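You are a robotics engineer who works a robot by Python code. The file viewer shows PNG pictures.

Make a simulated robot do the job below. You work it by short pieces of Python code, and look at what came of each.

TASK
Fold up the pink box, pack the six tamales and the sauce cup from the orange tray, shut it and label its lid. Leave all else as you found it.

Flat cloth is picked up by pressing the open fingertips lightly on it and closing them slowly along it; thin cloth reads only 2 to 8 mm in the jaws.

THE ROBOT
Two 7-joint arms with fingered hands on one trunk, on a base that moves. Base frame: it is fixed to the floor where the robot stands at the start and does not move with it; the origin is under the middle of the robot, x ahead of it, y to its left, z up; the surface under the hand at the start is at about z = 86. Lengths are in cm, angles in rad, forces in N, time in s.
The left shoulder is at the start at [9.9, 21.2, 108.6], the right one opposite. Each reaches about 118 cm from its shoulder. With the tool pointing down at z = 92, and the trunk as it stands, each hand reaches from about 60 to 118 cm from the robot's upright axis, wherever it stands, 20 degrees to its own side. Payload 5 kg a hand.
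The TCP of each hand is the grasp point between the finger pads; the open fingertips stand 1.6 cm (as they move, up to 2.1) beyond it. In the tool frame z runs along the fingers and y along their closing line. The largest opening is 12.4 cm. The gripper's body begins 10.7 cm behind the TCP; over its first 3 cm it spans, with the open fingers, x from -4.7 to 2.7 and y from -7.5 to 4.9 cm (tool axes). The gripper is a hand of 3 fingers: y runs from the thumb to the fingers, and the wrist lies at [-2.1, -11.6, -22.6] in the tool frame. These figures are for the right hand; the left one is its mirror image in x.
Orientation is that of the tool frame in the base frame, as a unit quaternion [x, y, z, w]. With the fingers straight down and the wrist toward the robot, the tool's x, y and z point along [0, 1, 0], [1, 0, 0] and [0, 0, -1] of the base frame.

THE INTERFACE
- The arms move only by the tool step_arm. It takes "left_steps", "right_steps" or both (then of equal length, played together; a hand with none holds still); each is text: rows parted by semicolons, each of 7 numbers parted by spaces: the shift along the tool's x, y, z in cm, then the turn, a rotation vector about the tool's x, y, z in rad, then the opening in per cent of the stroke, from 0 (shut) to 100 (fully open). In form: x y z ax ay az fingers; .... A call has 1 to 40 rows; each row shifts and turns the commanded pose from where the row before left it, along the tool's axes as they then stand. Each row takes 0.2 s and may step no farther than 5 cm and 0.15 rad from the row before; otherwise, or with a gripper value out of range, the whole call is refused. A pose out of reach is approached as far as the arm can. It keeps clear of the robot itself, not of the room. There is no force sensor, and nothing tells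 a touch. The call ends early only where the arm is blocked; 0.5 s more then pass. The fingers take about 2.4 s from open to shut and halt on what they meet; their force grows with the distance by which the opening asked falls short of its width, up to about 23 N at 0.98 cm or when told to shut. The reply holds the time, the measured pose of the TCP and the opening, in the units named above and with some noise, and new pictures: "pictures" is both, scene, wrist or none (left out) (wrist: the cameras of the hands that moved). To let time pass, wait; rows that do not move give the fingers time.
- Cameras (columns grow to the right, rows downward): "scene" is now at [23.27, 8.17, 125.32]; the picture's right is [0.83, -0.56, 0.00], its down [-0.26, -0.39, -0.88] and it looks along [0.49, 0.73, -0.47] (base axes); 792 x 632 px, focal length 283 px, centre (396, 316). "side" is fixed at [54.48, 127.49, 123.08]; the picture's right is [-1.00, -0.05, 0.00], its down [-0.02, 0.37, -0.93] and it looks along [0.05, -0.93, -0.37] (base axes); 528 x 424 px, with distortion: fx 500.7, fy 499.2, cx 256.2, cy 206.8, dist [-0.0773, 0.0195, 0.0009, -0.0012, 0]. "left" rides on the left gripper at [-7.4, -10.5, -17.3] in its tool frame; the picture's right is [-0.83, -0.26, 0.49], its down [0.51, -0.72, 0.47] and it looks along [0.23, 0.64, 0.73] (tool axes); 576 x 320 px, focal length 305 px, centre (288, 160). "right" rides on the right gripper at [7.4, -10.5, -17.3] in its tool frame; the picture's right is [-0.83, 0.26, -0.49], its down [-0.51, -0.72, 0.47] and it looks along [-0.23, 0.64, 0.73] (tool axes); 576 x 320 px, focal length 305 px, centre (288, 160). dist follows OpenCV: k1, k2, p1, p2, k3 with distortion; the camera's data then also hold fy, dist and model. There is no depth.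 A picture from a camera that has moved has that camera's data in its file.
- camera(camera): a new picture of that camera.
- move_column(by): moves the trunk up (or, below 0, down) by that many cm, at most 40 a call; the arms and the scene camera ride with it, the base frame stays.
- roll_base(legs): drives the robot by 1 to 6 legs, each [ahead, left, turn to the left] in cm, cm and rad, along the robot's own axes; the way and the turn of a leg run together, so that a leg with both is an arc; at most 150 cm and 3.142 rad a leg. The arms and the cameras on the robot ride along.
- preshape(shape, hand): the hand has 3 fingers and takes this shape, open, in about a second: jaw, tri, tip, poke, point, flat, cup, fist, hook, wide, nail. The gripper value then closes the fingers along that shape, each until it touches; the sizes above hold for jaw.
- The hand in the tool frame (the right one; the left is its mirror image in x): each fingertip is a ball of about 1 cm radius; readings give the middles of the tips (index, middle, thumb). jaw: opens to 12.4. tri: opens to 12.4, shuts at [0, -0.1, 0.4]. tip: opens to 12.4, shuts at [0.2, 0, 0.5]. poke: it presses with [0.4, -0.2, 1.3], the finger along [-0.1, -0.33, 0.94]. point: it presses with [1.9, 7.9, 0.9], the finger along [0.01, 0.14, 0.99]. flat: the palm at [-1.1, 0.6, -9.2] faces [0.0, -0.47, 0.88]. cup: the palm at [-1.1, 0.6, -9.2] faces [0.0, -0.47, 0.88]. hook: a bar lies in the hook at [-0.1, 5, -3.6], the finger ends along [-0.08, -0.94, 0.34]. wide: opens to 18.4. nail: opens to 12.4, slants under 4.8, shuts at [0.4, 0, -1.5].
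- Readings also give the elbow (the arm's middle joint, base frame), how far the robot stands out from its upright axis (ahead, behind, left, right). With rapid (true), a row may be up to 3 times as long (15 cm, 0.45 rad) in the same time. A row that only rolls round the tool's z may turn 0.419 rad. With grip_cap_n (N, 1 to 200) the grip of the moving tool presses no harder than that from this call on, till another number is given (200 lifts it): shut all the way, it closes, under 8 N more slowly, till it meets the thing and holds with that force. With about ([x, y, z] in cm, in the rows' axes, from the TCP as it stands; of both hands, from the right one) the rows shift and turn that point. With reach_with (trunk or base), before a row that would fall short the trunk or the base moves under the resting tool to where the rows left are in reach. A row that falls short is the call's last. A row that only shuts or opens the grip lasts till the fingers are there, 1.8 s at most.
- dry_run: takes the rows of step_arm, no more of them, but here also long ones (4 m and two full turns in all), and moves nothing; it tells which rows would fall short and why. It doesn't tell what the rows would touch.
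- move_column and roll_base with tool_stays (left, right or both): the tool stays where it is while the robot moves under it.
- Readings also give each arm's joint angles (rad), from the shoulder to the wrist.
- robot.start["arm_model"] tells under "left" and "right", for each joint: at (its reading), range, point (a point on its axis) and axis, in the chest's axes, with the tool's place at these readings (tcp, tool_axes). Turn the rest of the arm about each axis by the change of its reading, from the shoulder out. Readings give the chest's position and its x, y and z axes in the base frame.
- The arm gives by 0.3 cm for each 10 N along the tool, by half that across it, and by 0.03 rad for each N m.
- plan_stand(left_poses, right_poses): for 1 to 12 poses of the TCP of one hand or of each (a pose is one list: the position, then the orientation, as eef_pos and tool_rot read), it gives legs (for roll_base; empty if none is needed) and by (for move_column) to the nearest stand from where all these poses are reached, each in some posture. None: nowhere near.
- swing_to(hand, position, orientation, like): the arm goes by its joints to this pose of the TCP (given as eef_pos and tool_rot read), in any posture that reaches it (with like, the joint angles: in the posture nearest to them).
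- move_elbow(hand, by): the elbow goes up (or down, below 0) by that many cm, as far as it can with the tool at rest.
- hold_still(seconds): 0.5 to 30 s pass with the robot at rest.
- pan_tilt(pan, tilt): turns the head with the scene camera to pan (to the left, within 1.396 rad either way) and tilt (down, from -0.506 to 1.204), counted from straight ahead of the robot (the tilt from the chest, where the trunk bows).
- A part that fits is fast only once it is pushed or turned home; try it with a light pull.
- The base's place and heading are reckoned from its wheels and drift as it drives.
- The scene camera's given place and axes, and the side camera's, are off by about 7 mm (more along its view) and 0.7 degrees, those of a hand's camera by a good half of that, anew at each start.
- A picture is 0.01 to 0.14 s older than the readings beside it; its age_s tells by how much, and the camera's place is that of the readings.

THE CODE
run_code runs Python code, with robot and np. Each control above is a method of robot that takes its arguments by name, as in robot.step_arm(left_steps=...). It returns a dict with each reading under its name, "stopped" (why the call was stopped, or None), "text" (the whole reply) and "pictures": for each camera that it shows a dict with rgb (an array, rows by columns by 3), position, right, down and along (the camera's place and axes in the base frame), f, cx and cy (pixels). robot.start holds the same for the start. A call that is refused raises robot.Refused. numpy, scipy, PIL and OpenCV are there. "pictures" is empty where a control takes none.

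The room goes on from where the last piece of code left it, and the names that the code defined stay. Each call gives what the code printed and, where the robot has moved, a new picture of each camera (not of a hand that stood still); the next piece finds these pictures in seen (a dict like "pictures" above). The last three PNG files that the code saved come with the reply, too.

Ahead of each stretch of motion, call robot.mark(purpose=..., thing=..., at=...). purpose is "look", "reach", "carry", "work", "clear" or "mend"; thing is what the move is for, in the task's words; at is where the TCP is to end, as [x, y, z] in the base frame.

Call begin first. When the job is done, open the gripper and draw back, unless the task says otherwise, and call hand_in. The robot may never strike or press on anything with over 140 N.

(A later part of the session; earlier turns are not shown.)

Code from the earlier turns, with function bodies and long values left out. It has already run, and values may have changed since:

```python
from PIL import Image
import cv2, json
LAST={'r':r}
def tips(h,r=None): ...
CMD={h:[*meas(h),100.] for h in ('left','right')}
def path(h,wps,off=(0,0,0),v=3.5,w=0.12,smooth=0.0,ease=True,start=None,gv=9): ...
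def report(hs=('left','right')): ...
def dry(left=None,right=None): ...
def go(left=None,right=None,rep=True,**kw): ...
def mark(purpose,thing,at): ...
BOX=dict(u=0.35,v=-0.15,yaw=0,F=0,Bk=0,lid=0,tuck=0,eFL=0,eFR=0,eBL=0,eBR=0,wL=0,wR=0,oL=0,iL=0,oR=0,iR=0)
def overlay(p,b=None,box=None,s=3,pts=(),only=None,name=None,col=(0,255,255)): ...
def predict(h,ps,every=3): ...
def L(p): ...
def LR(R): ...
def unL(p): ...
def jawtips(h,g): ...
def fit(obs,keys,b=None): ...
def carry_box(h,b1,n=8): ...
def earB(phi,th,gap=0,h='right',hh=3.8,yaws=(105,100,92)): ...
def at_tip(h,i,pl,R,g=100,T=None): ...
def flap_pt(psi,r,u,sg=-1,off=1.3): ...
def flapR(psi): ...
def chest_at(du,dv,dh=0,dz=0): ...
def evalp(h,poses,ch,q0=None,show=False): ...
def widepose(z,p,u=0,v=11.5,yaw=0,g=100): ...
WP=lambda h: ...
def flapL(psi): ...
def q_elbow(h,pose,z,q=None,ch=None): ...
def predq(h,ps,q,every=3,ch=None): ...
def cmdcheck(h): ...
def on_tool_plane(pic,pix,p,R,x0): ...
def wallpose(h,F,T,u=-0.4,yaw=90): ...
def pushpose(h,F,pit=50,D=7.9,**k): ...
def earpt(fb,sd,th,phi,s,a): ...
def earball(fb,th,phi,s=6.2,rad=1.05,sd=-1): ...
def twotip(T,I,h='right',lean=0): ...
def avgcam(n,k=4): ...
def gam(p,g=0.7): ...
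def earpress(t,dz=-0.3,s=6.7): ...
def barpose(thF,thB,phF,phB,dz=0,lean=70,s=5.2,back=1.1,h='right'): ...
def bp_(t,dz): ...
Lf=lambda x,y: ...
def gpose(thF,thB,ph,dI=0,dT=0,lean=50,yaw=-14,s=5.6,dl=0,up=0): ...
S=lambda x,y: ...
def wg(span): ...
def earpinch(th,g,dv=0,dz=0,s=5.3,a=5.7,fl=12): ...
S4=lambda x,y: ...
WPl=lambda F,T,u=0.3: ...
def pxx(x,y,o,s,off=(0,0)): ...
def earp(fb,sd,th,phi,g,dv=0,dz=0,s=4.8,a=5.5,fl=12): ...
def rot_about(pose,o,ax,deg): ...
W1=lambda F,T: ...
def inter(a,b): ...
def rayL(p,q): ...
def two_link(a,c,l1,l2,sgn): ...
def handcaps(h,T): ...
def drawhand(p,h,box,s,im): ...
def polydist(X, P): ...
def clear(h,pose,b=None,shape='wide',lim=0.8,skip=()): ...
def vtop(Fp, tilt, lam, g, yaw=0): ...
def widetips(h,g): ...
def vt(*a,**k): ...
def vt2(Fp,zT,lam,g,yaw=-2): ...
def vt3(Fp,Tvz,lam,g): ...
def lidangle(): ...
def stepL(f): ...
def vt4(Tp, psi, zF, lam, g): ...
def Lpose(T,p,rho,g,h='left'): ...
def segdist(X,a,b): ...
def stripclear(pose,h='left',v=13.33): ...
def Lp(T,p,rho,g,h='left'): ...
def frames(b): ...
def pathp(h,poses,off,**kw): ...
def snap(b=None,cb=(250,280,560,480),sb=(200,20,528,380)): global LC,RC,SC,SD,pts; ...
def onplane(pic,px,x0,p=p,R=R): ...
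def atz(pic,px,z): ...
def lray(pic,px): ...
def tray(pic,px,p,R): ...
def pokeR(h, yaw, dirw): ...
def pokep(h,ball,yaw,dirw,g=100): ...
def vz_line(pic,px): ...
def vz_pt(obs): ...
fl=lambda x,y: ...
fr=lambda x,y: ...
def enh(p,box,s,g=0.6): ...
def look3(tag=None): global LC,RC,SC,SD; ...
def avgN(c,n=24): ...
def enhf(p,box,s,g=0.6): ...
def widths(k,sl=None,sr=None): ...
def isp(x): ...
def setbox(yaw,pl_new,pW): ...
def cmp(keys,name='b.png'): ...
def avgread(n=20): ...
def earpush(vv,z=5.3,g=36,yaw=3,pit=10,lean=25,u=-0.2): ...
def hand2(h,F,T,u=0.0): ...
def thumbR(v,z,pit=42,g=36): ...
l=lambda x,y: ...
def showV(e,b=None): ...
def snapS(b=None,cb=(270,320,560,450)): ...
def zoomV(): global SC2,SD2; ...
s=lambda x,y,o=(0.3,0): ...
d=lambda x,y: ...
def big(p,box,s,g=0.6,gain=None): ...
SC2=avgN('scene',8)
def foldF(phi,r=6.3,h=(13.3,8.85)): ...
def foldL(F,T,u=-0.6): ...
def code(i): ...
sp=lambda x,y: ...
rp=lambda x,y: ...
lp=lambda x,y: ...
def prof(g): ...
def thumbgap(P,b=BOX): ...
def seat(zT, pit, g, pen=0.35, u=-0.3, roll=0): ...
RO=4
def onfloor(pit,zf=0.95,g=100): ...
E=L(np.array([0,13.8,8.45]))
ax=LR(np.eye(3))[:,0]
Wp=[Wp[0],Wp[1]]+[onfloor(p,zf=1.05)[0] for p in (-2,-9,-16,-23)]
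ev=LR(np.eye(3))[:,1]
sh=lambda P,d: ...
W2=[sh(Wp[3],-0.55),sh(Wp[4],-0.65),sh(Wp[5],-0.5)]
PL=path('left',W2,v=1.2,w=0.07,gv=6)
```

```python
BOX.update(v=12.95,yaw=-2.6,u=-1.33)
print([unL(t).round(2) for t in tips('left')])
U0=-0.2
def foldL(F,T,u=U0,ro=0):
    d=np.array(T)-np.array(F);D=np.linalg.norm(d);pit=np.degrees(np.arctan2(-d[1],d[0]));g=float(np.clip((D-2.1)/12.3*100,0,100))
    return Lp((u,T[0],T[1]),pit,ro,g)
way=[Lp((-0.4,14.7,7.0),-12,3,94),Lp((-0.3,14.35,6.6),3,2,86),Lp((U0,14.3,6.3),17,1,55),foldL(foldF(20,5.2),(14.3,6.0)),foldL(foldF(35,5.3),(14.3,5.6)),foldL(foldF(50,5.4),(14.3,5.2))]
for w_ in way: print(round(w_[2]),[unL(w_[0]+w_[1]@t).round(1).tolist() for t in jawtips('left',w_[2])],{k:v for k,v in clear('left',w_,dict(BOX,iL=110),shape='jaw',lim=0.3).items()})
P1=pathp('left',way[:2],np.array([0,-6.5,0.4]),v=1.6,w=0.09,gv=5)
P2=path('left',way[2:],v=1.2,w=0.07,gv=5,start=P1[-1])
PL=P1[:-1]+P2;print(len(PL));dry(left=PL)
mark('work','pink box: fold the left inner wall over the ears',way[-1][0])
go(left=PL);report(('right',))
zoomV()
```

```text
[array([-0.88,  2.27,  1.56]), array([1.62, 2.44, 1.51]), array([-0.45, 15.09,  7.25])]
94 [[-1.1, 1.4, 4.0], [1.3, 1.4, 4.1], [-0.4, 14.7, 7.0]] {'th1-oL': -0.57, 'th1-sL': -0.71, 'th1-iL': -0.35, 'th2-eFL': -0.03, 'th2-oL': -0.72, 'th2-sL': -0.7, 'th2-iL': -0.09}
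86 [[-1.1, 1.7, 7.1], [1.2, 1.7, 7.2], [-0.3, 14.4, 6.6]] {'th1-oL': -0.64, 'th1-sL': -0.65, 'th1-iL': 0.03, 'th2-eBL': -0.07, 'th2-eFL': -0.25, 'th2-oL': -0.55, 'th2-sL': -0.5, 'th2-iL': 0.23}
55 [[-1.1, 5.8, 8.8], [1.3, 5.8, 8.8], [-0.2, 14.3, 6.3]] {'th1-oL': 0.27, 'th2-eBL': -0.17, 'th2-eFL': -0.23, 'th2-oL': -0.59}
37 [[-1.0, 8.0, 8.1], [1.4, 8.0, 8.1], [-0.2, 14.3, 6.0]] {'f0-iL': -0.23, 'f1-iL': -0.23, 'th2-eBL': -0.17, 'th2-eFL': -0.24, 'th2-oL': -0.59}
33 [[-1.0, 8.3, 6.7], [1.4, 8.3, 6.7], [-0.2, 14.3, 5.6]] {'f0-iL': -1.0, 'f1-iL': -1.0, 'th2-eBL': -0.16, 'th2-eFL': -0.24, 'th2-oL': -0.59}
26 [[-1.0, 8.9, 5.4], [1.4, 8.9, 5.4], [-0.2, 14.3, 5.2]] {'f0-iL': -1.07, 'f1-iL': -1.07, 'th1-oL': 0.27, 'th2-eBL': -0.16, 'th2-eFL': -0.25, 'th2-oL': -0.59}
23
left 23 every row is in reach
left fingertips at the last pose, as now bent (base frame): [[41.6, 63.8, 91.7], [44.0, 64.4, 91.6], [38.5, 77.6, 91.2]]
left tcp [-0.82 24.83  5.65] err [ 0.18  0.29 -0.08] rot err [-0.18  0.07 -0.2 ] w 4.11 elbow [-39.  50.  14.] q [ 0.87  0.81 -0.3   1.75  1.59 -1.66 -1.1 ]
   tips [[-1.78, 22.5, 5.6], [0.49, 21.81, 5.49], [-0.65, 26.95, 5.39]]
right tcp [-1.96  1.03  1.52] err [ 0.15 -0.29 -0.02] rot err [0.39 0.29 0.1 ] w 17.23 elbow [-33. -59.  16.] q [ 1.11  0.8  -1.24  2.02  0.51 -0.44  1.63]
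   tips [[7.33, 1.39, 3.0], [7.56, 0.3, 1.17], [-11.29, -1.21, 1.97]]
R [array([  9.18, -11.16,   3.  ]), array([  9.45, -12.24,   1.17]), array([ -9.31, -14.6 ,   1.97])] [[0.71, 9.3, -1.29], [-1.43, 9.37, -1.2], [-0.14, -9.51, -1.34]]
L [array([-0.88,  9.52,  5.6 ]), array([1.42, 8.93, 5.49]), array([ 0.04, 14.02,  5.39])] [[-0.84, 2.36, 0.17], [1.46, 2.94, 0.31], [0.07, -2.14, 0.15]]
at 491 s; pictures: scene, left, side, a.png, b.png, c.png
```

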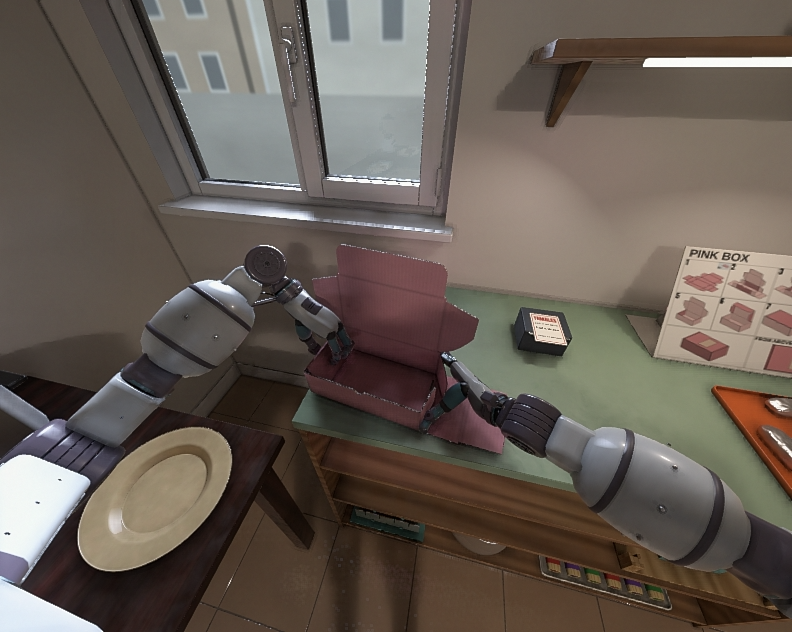

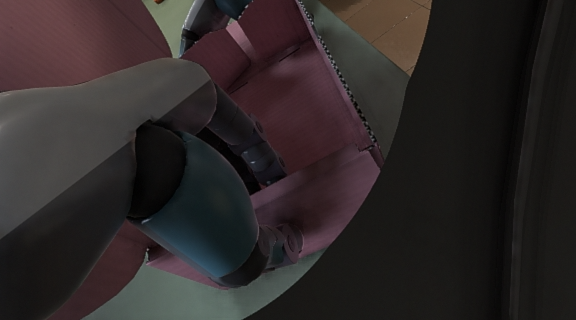

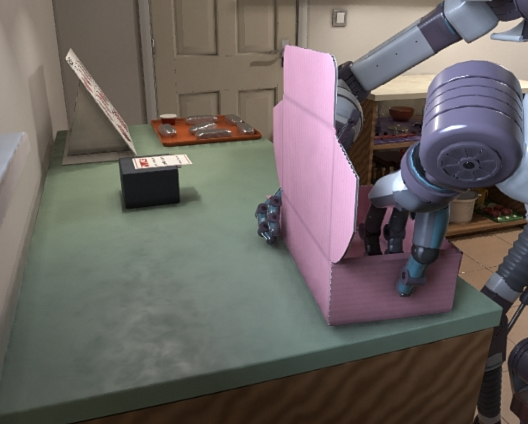

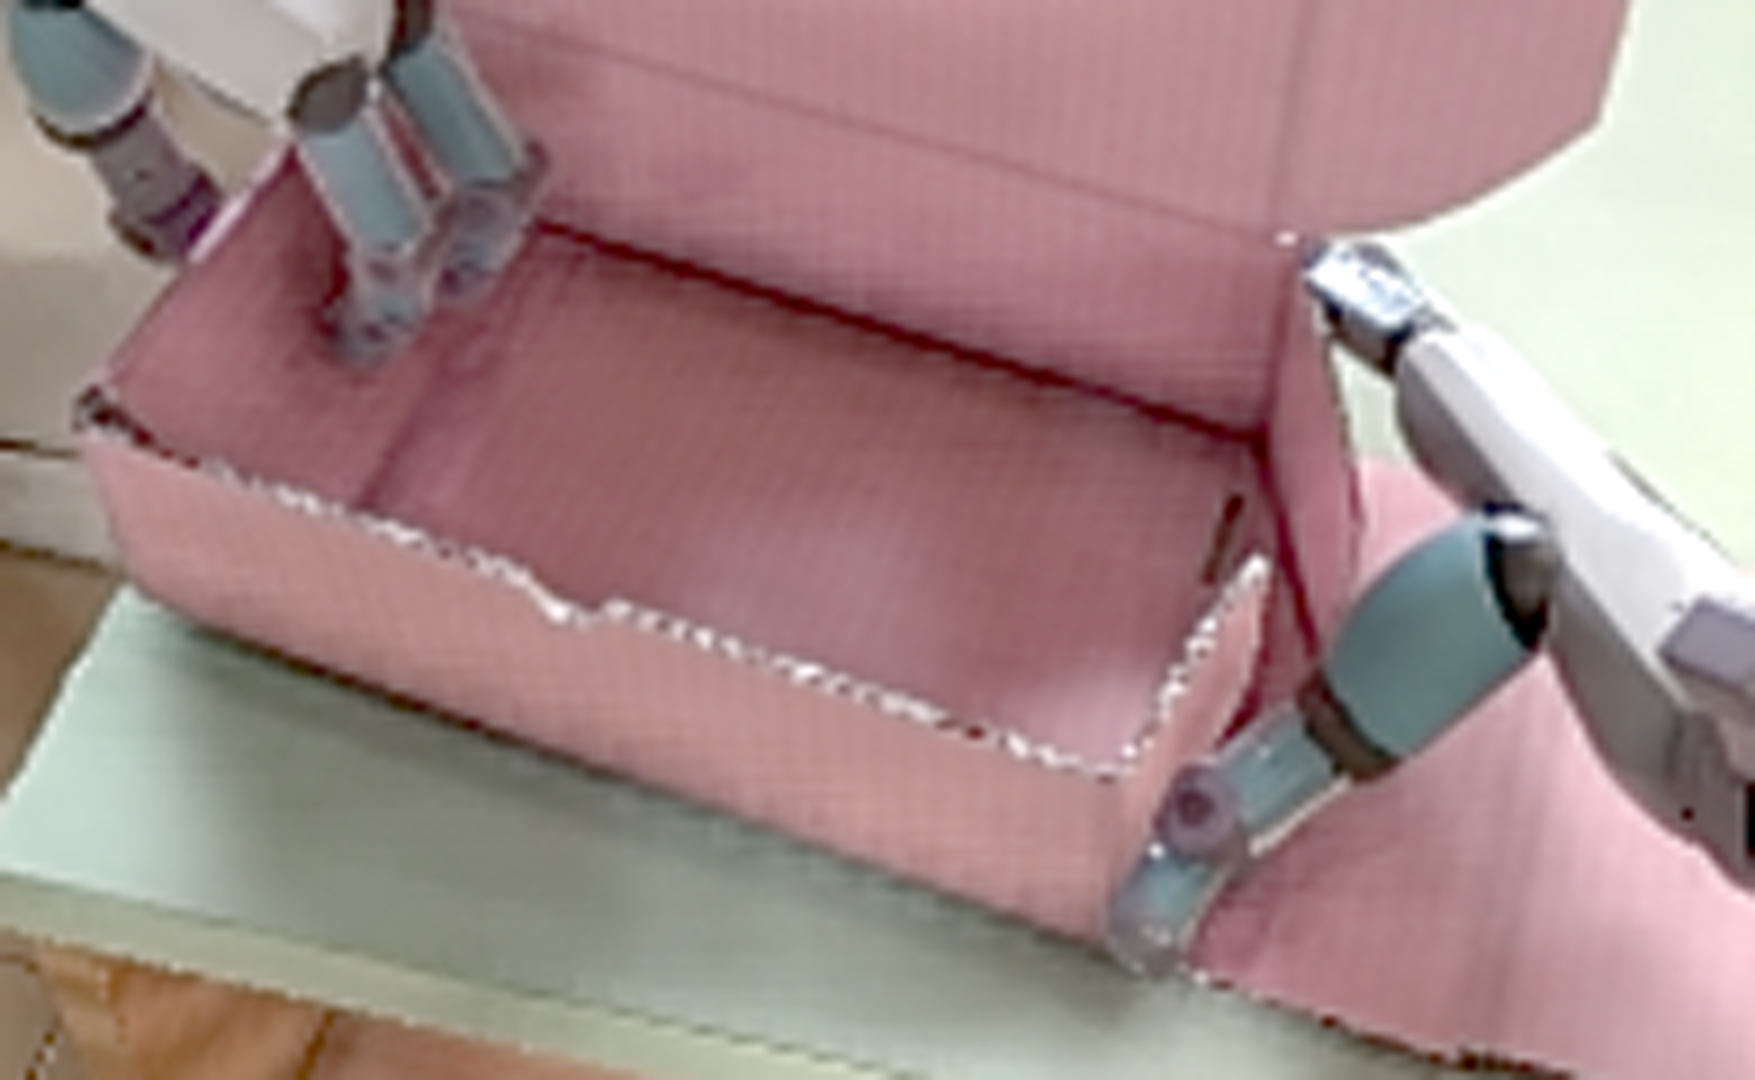

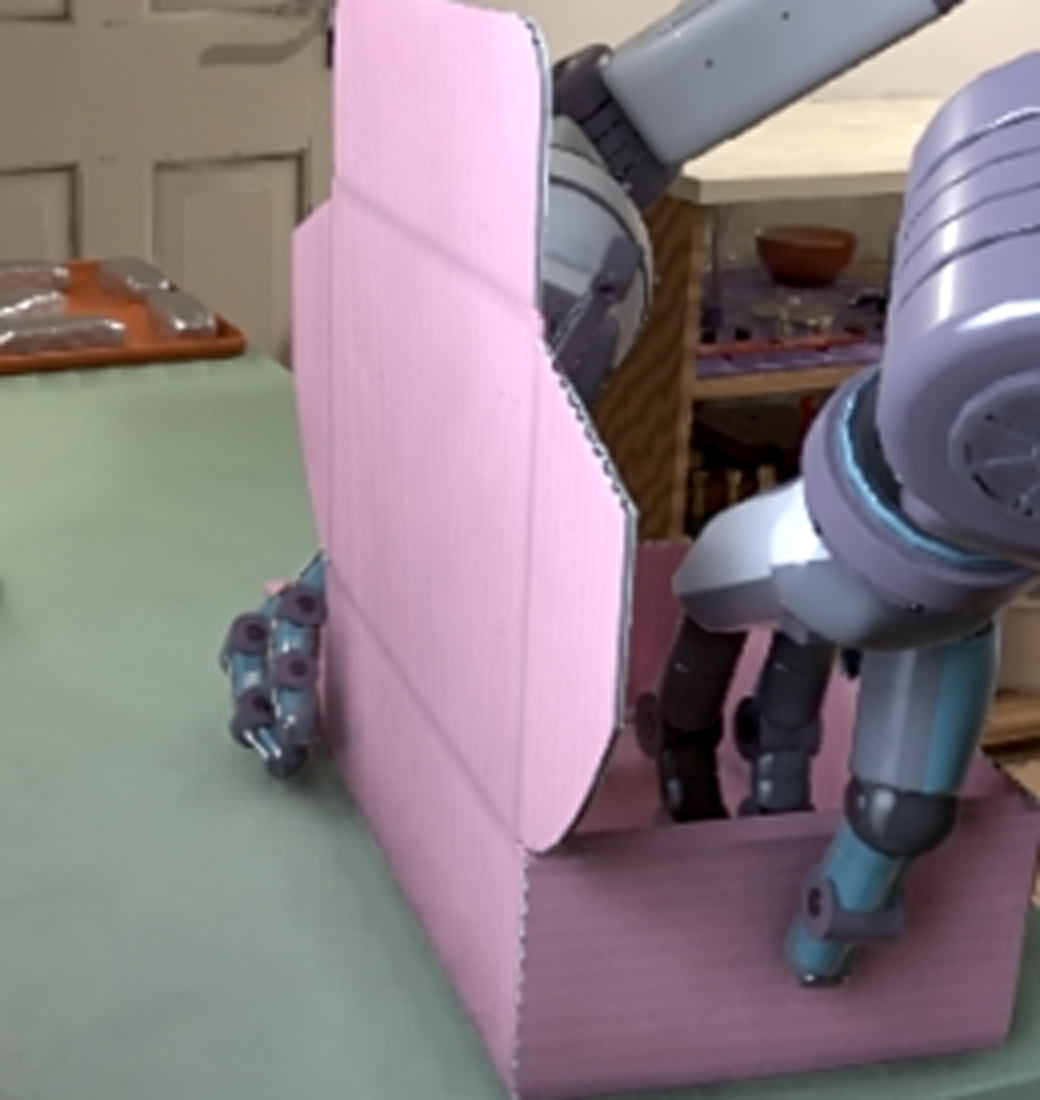

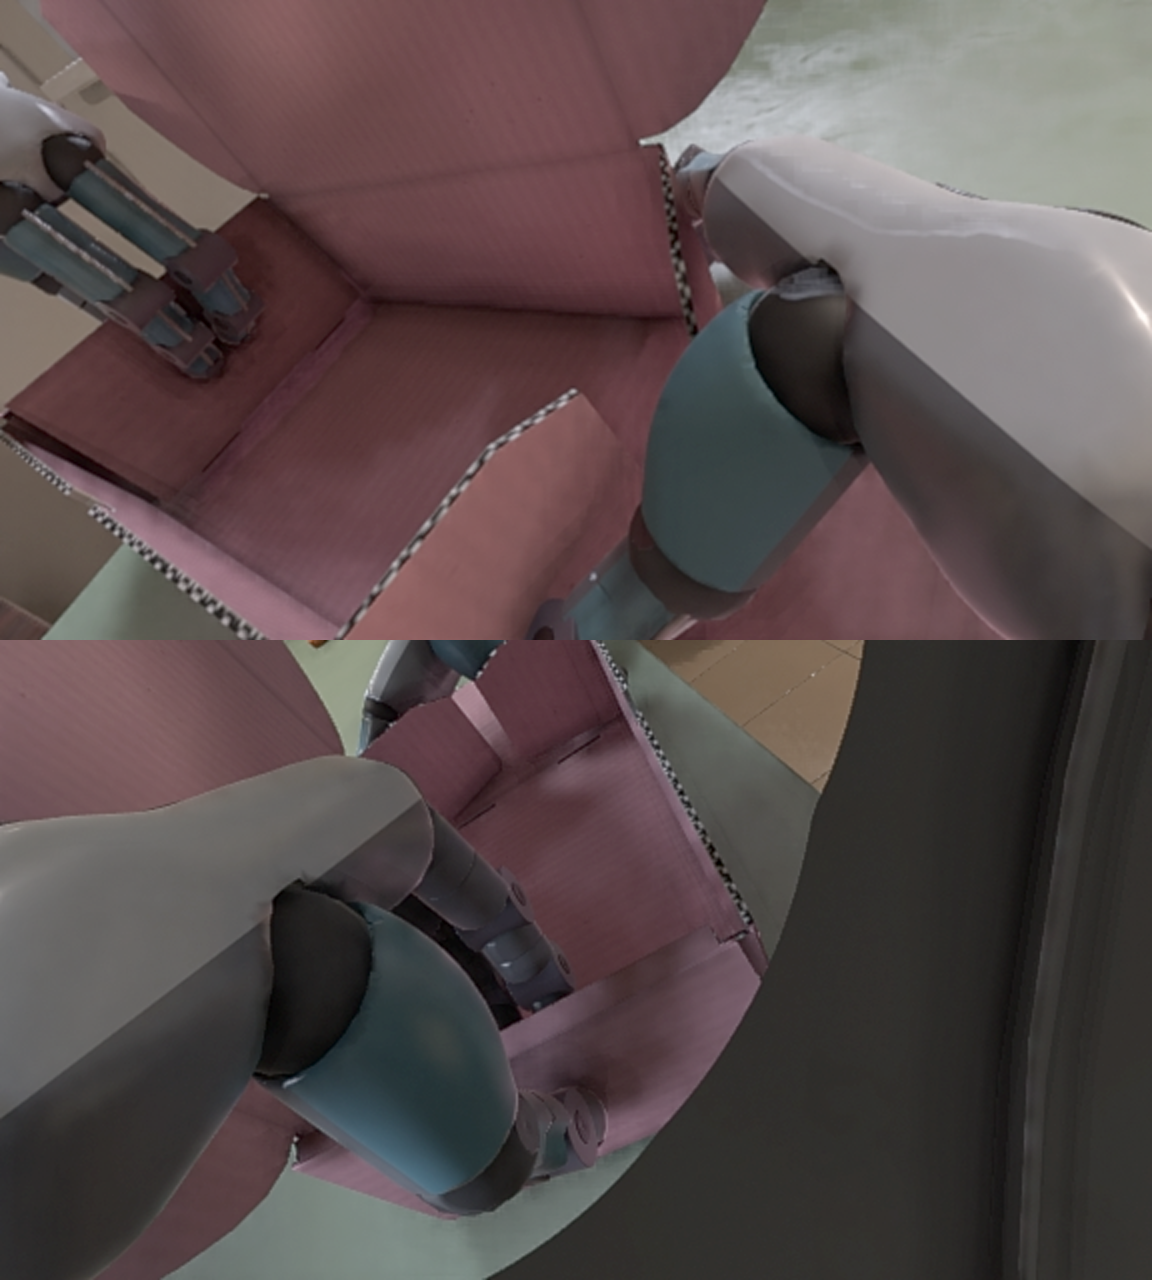

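```python
RC=avgcam('right')
obs=[(SC2,('floor',(8.05,-13.45,0.15)),pxx(1265,440,(295,325),9,(0.3,0))),(SC2,('floor',(-8.35,13.6,-0.15)),sp(130,588)),(SC2,('floor',(4.2,-13.15,0.15)),pxx(1225,540,(295,325),9,(0.3,0))),
 (SC2,('F',(-8.3,-13.45)),pxx(1125,772,(295,325),9,(0.3,0))),(SC2,('F',(-8.3,13.45)),sp(82,422)),(SC2,('F',(-7.3,0)),sp(570,615)),(SC2,('Bk',(8.3,-13.45)),pxx(1310,245,(295,325),9,(0.3,0))),
 (RC,('iL',(-7.6,8.15)),rp(160,503)),(RC,('iL',(7.6,8.15)),rp(366,288)),(RC,('iL',(7.9,0)),rp(262,196)),(RC,('iL',(-7.9,0)),rp(8,410))]
r1=fit(obs,['u','v','yaw','F','Bk','oL','iL'],dict(BOX,oL=90,iL=150))
BOX.update(r1);print(r1)
print([unL(t).round(2) for t in tips('left')],[unL(t).round(2) for t in tips('right')],unL(CMD['left'][0]+CMD['left'][1]@jawtips('left',CMD['left'][2])[2]).round(2))
pts=list(tips('right'))+list(tips('left'))
overlay(SC2,BOX,(290,320,470,445),8,pts,name='a.png',only=['floor','F','Bk','oL','iL'])
overlay(gam(RC,0.6),BOX,(0,80,220,290),6,pts,name='b.png',only=['floor','iL'])
```

```text
{'u': -1.5, 'v': 12.5, 'yaw': -7.2, 'F': 88.3, 'Bk': 88.0, 'oL': 90.3, 'iL': 158.0} res 3.7
{'u': np.float64(-1.475538342921216), 'v': np.float64(12.45246032109314), 'yaw': np.float64(-7.204034459520343), 'F': np.float64(88.25923917919766), 'Bk': np.float64(88.00016438821291), 'oL': np.float64(90.26694515369856), 'iL': np.float64(157.97934123001122)}
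[array([-1.56,  9.93,  5.6 ]), array([0.78, 9.53, 5.49]), array([-1.  , 14.49,  5.39])] [array([10.12, -9.88,  3.  ]), array([ 10.49, -10.93,   1.17]), array([ -8.02, -14.79,   1.97])] [-1.27 14.75  5.2 ]
at 491 s; pictures: a.png, b.png
```

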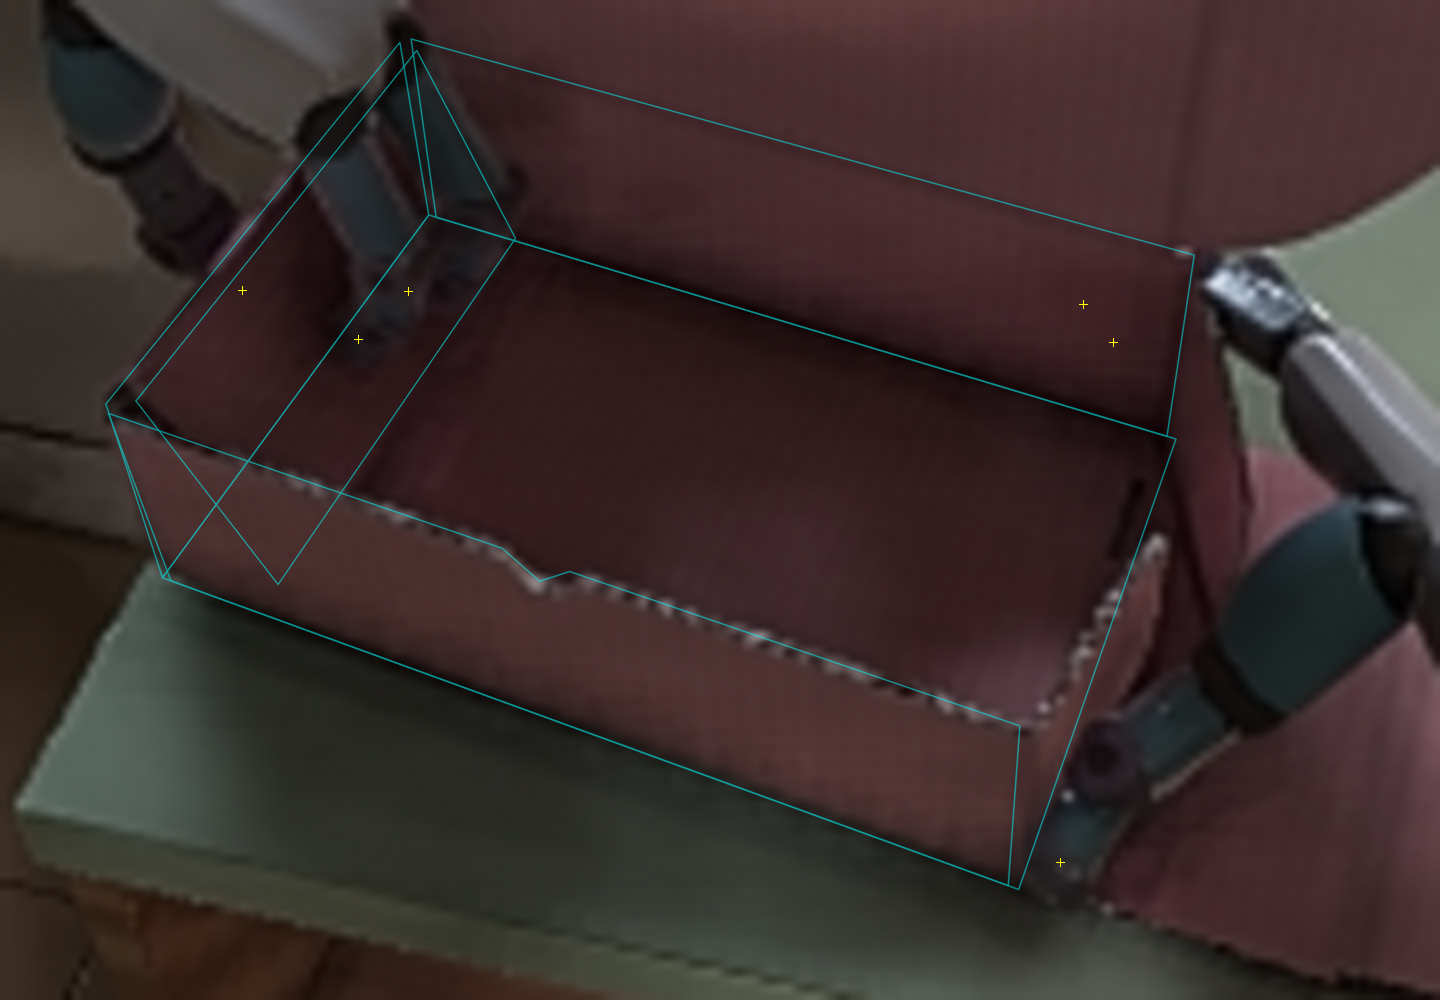

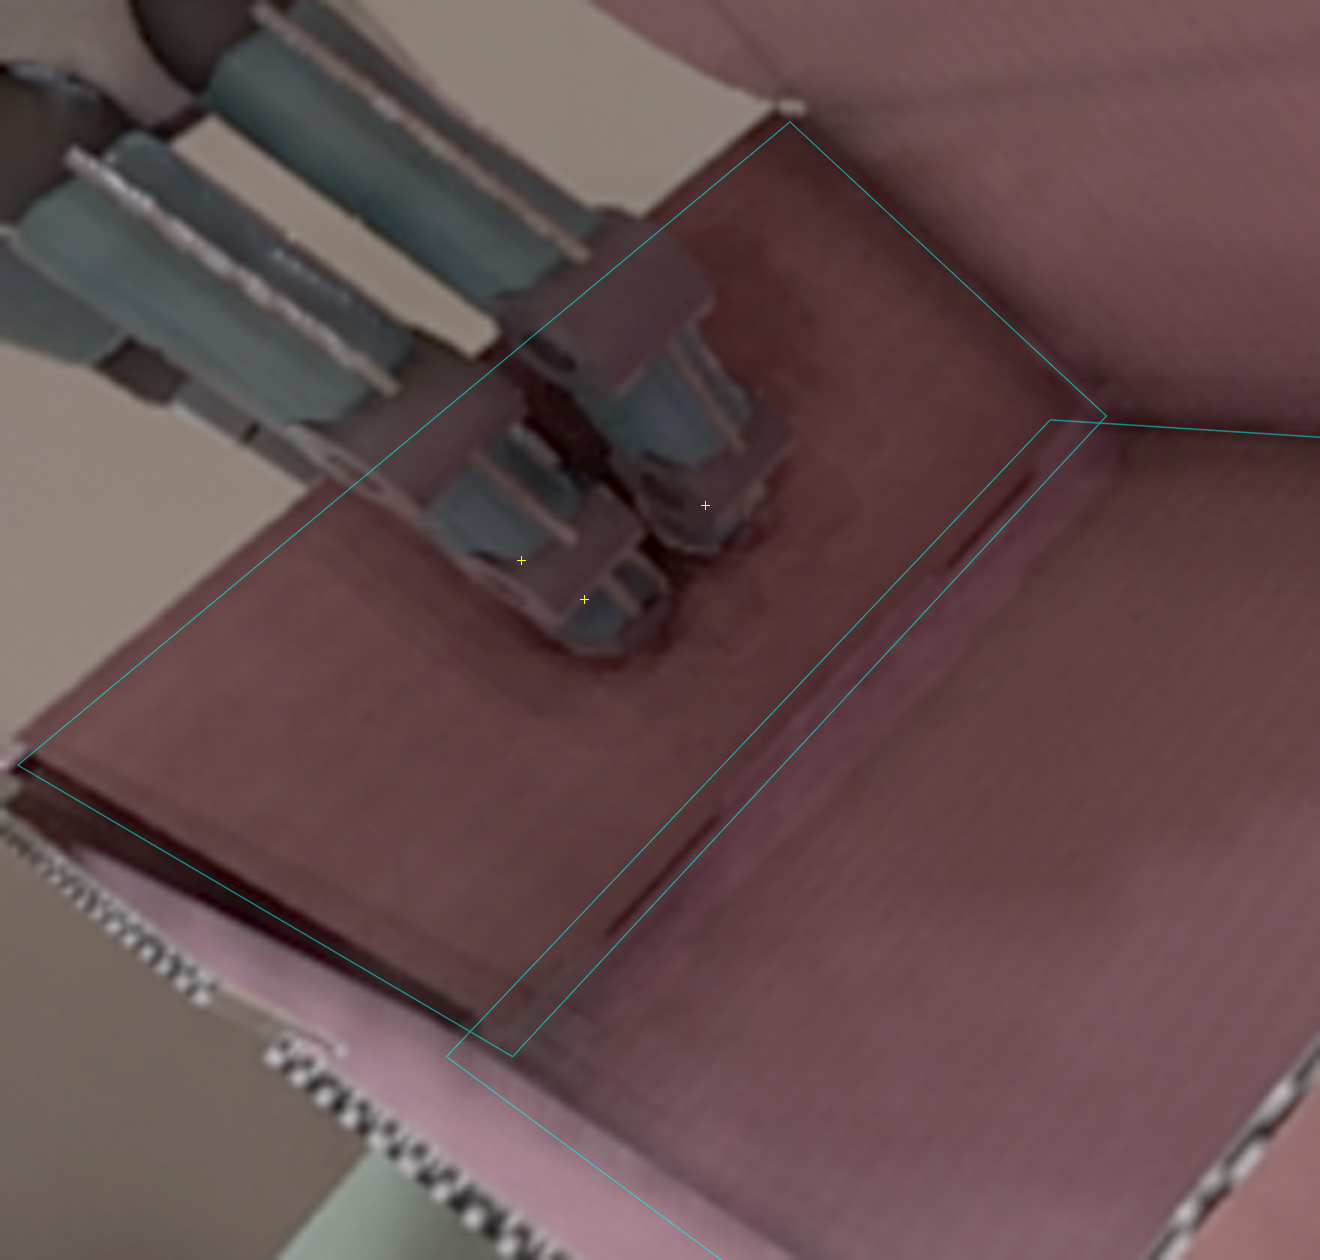

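```python
r1=fit(obs[:7],['u','v','yaw','F','Bk'],BOX)
BOX.update(r1);BOX.update(iL=152);print(r1)
print([unL(t).round(2) for t in tips('left')],[unL(t).round(2) for t in tips('right')],unL(CMD['left'][0]+CMD['left'][1]@jawtips('left',CMD['left'][2])[2]).round(2))
overlay(gam(SC2,0.6),BOX,(290,320,470,445),8,pts,name='a.png',only=['floor','F','Bk','oL','iL'])
def stack(cam,n=12):
    ps=[robot.camera(camera=cam)['pictures'][cam] for _ in range(n)]
    p=dict(ps[-1]);p['rgb']=np.mean([q['rgb'].astype(np.float32) for q in ps],0);return p
def show(p,box,s,lo=2,hi=98,g=0.8,mask=None):
    im=p['rgb'][box[1]:box[3],box[0]:box[2]].astype(np.float32)
    a,b=np.percentile(im,lo),np.percentile(im,hi)
    im=cv2.resize(im,None,fx=s,fy=s,interpolation=cv2.INTER_CUBIC)
    return (np.clip((im-a*0.7)/(b-a*0.7),0,1)**g*255).astype(np.uint8)
RF={}
RF['phi60']=stack('right')
Image.fromarray(show(RF['phi60'],(60,130,200,270),10,hi=80)).save('b.png')
```

```text
{'u': -1.2, 'v': 12.4, 'yaw': -7.2, 'F': 86.5, 'Bk': 89.7} res 2.7
{'u': np.float64(-1.2321941667249479), 'v': np.float64(12.42315093349385), 'yaw': np.float64(-7.197392265216017), 'F': np.float64(86.53927434357199), 'Bk': np.float64(89.7487440817202)}
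[array([-1.8 ,  9.93,  5.6 ]), array([0.53, 9.52, 5.49]), array([-1.24, 14.48,  5.39])] [array([ 9.88, -9.88,  3.  ]), array([ 10.24, -10.93,   1.17]), array([ -8.27, -14.79,   1.97])] [-1.51 14.75  5.2 ]
at 491 s; pictures: a.png, b.png
```

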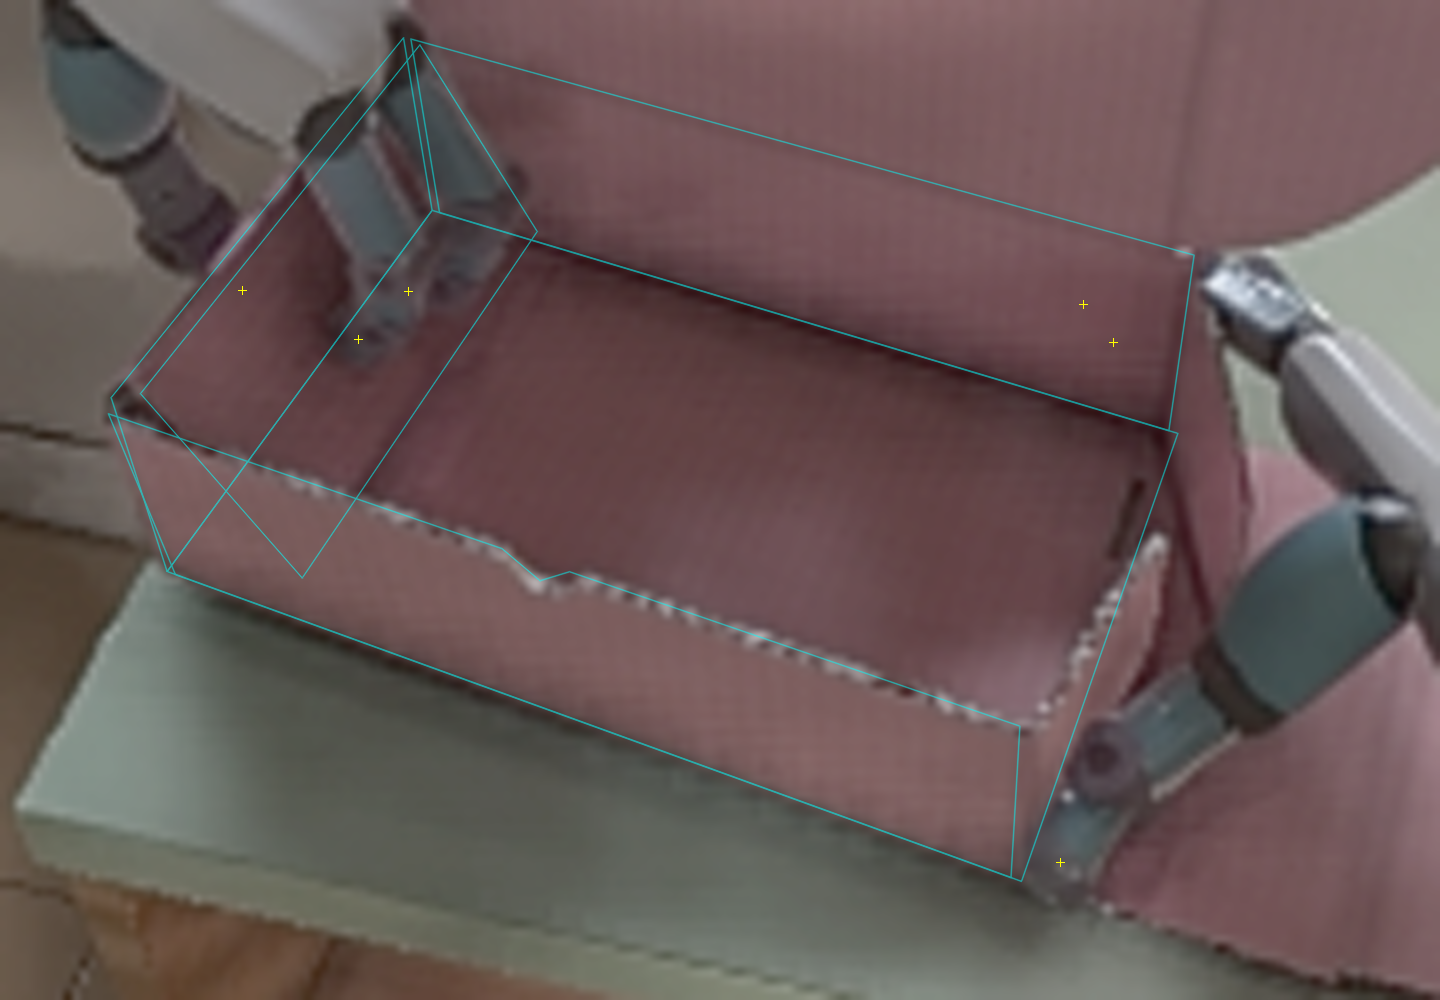

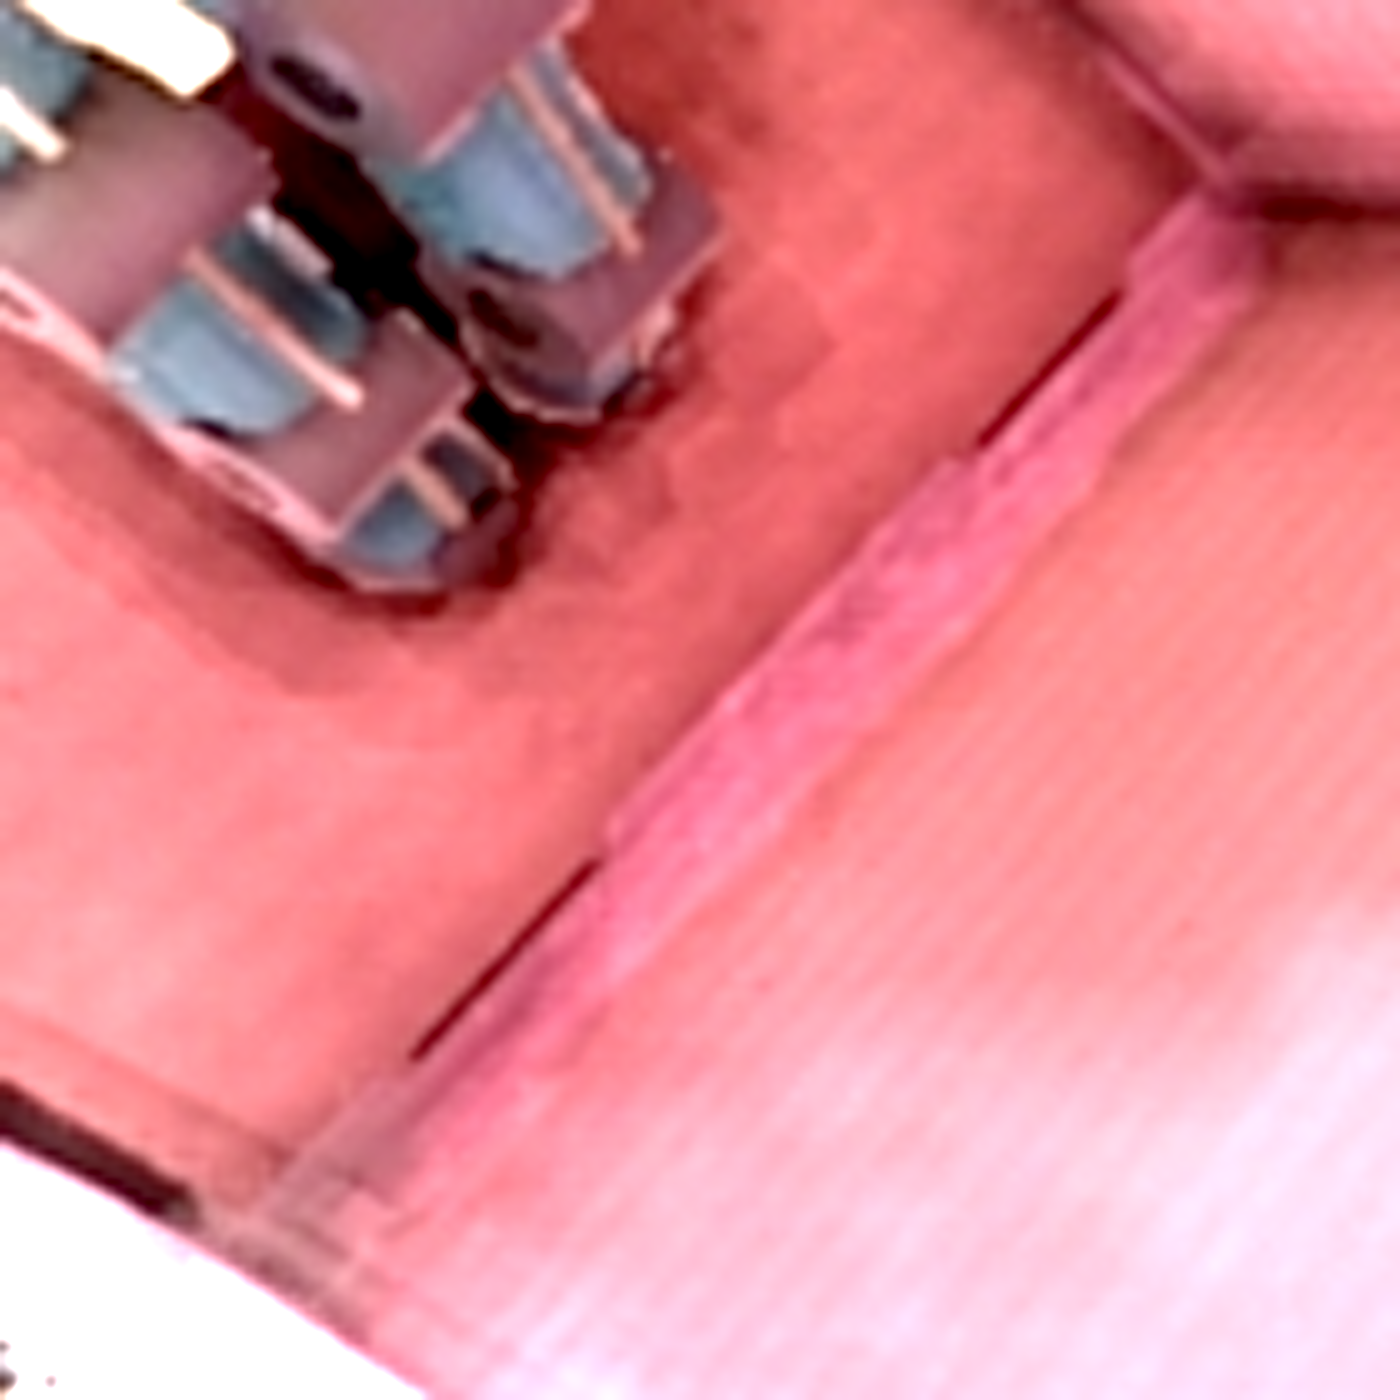

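```python
BOX.update(u=-1.35,v=12.35,yaw=-6.6)
print([unL(t).round(2) for t in tips('left')],unL(CMD['left'][0]+CMD['left'][1]@jawtips('left',CMD['left'][2])[2]).round(2))
U0=-1.1
way=[foldL((10.2,4.6),(14.7,4.6),U0),foldL((11.2,3.6),(14.7,3.75),U0)]
PL=path('left',way,v=0.6,w=0.04,gv=3.5);print(len(PL),[round(w_[2]) for w_ in way])
mark('work','pink box: press the left inner wall out against the ears',way[-1][0])
go(left=PL);report(('right',));print(LAST['r']['left_fingertips'],[unL(t).round(2) for t in tips('left')])
RF['a']=stack('right')
Image.fromarray(show(RF['a'],(0,80,220,290),7,hi=85)).save('b.png')
SC2=avgN('scene',8);Image.fromarray(enhf(SC2,(295,325,490,445),8,g=0.5)).save('a.png')
```

```text
[array([-1.59, 10.04,  5.6 ]), array([0.74, 9.6 , 5.49]), array([-0.98, 14.58,  5.39])] [-1.25 14.85  5.2 ]
7 [20, 11]
left tcp [-0.76 25.64  4.66] err [0.21 0.36 0.59] rot err [0.1  0.06 0.1 ] w 1.94 elbow [-37.  50.  15.] q [ 0.9   0.82 -0.36  1.75  1.53 -1.7  -1.15]
   tips [[-1.64, 24.61, 4.34], [0.52, 23.89, 4.41], [-0.63, 27.1, 4.61]]
right tcp [-2.08  0.96  1.53] err [ 0.03 -0.37 -0.01] rot err [0.5  0.32 0.21] w 17.23 elbow [-33. -59.  16.] q [ 1.11  0.8  -1.24  2.01  0.51 -0.43  1.63]
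   tips [[7.19, 1.32, 3.05], [7.44, 0.24, 1.17], [-11.41, -1.37, 1.9]]
[[-0.76, 1.13, 0.27], [1.47, 1.6, 0.18], [-0.04, -1.46, 0.11]] [array([-1.7 , 12.15,  4.34]), array([ 0.54, 11.68,  4.41]), array([-0.98, 14.73,  4.61])]
at 493 s; pictures: scene, left, side, b.png, a.png
```

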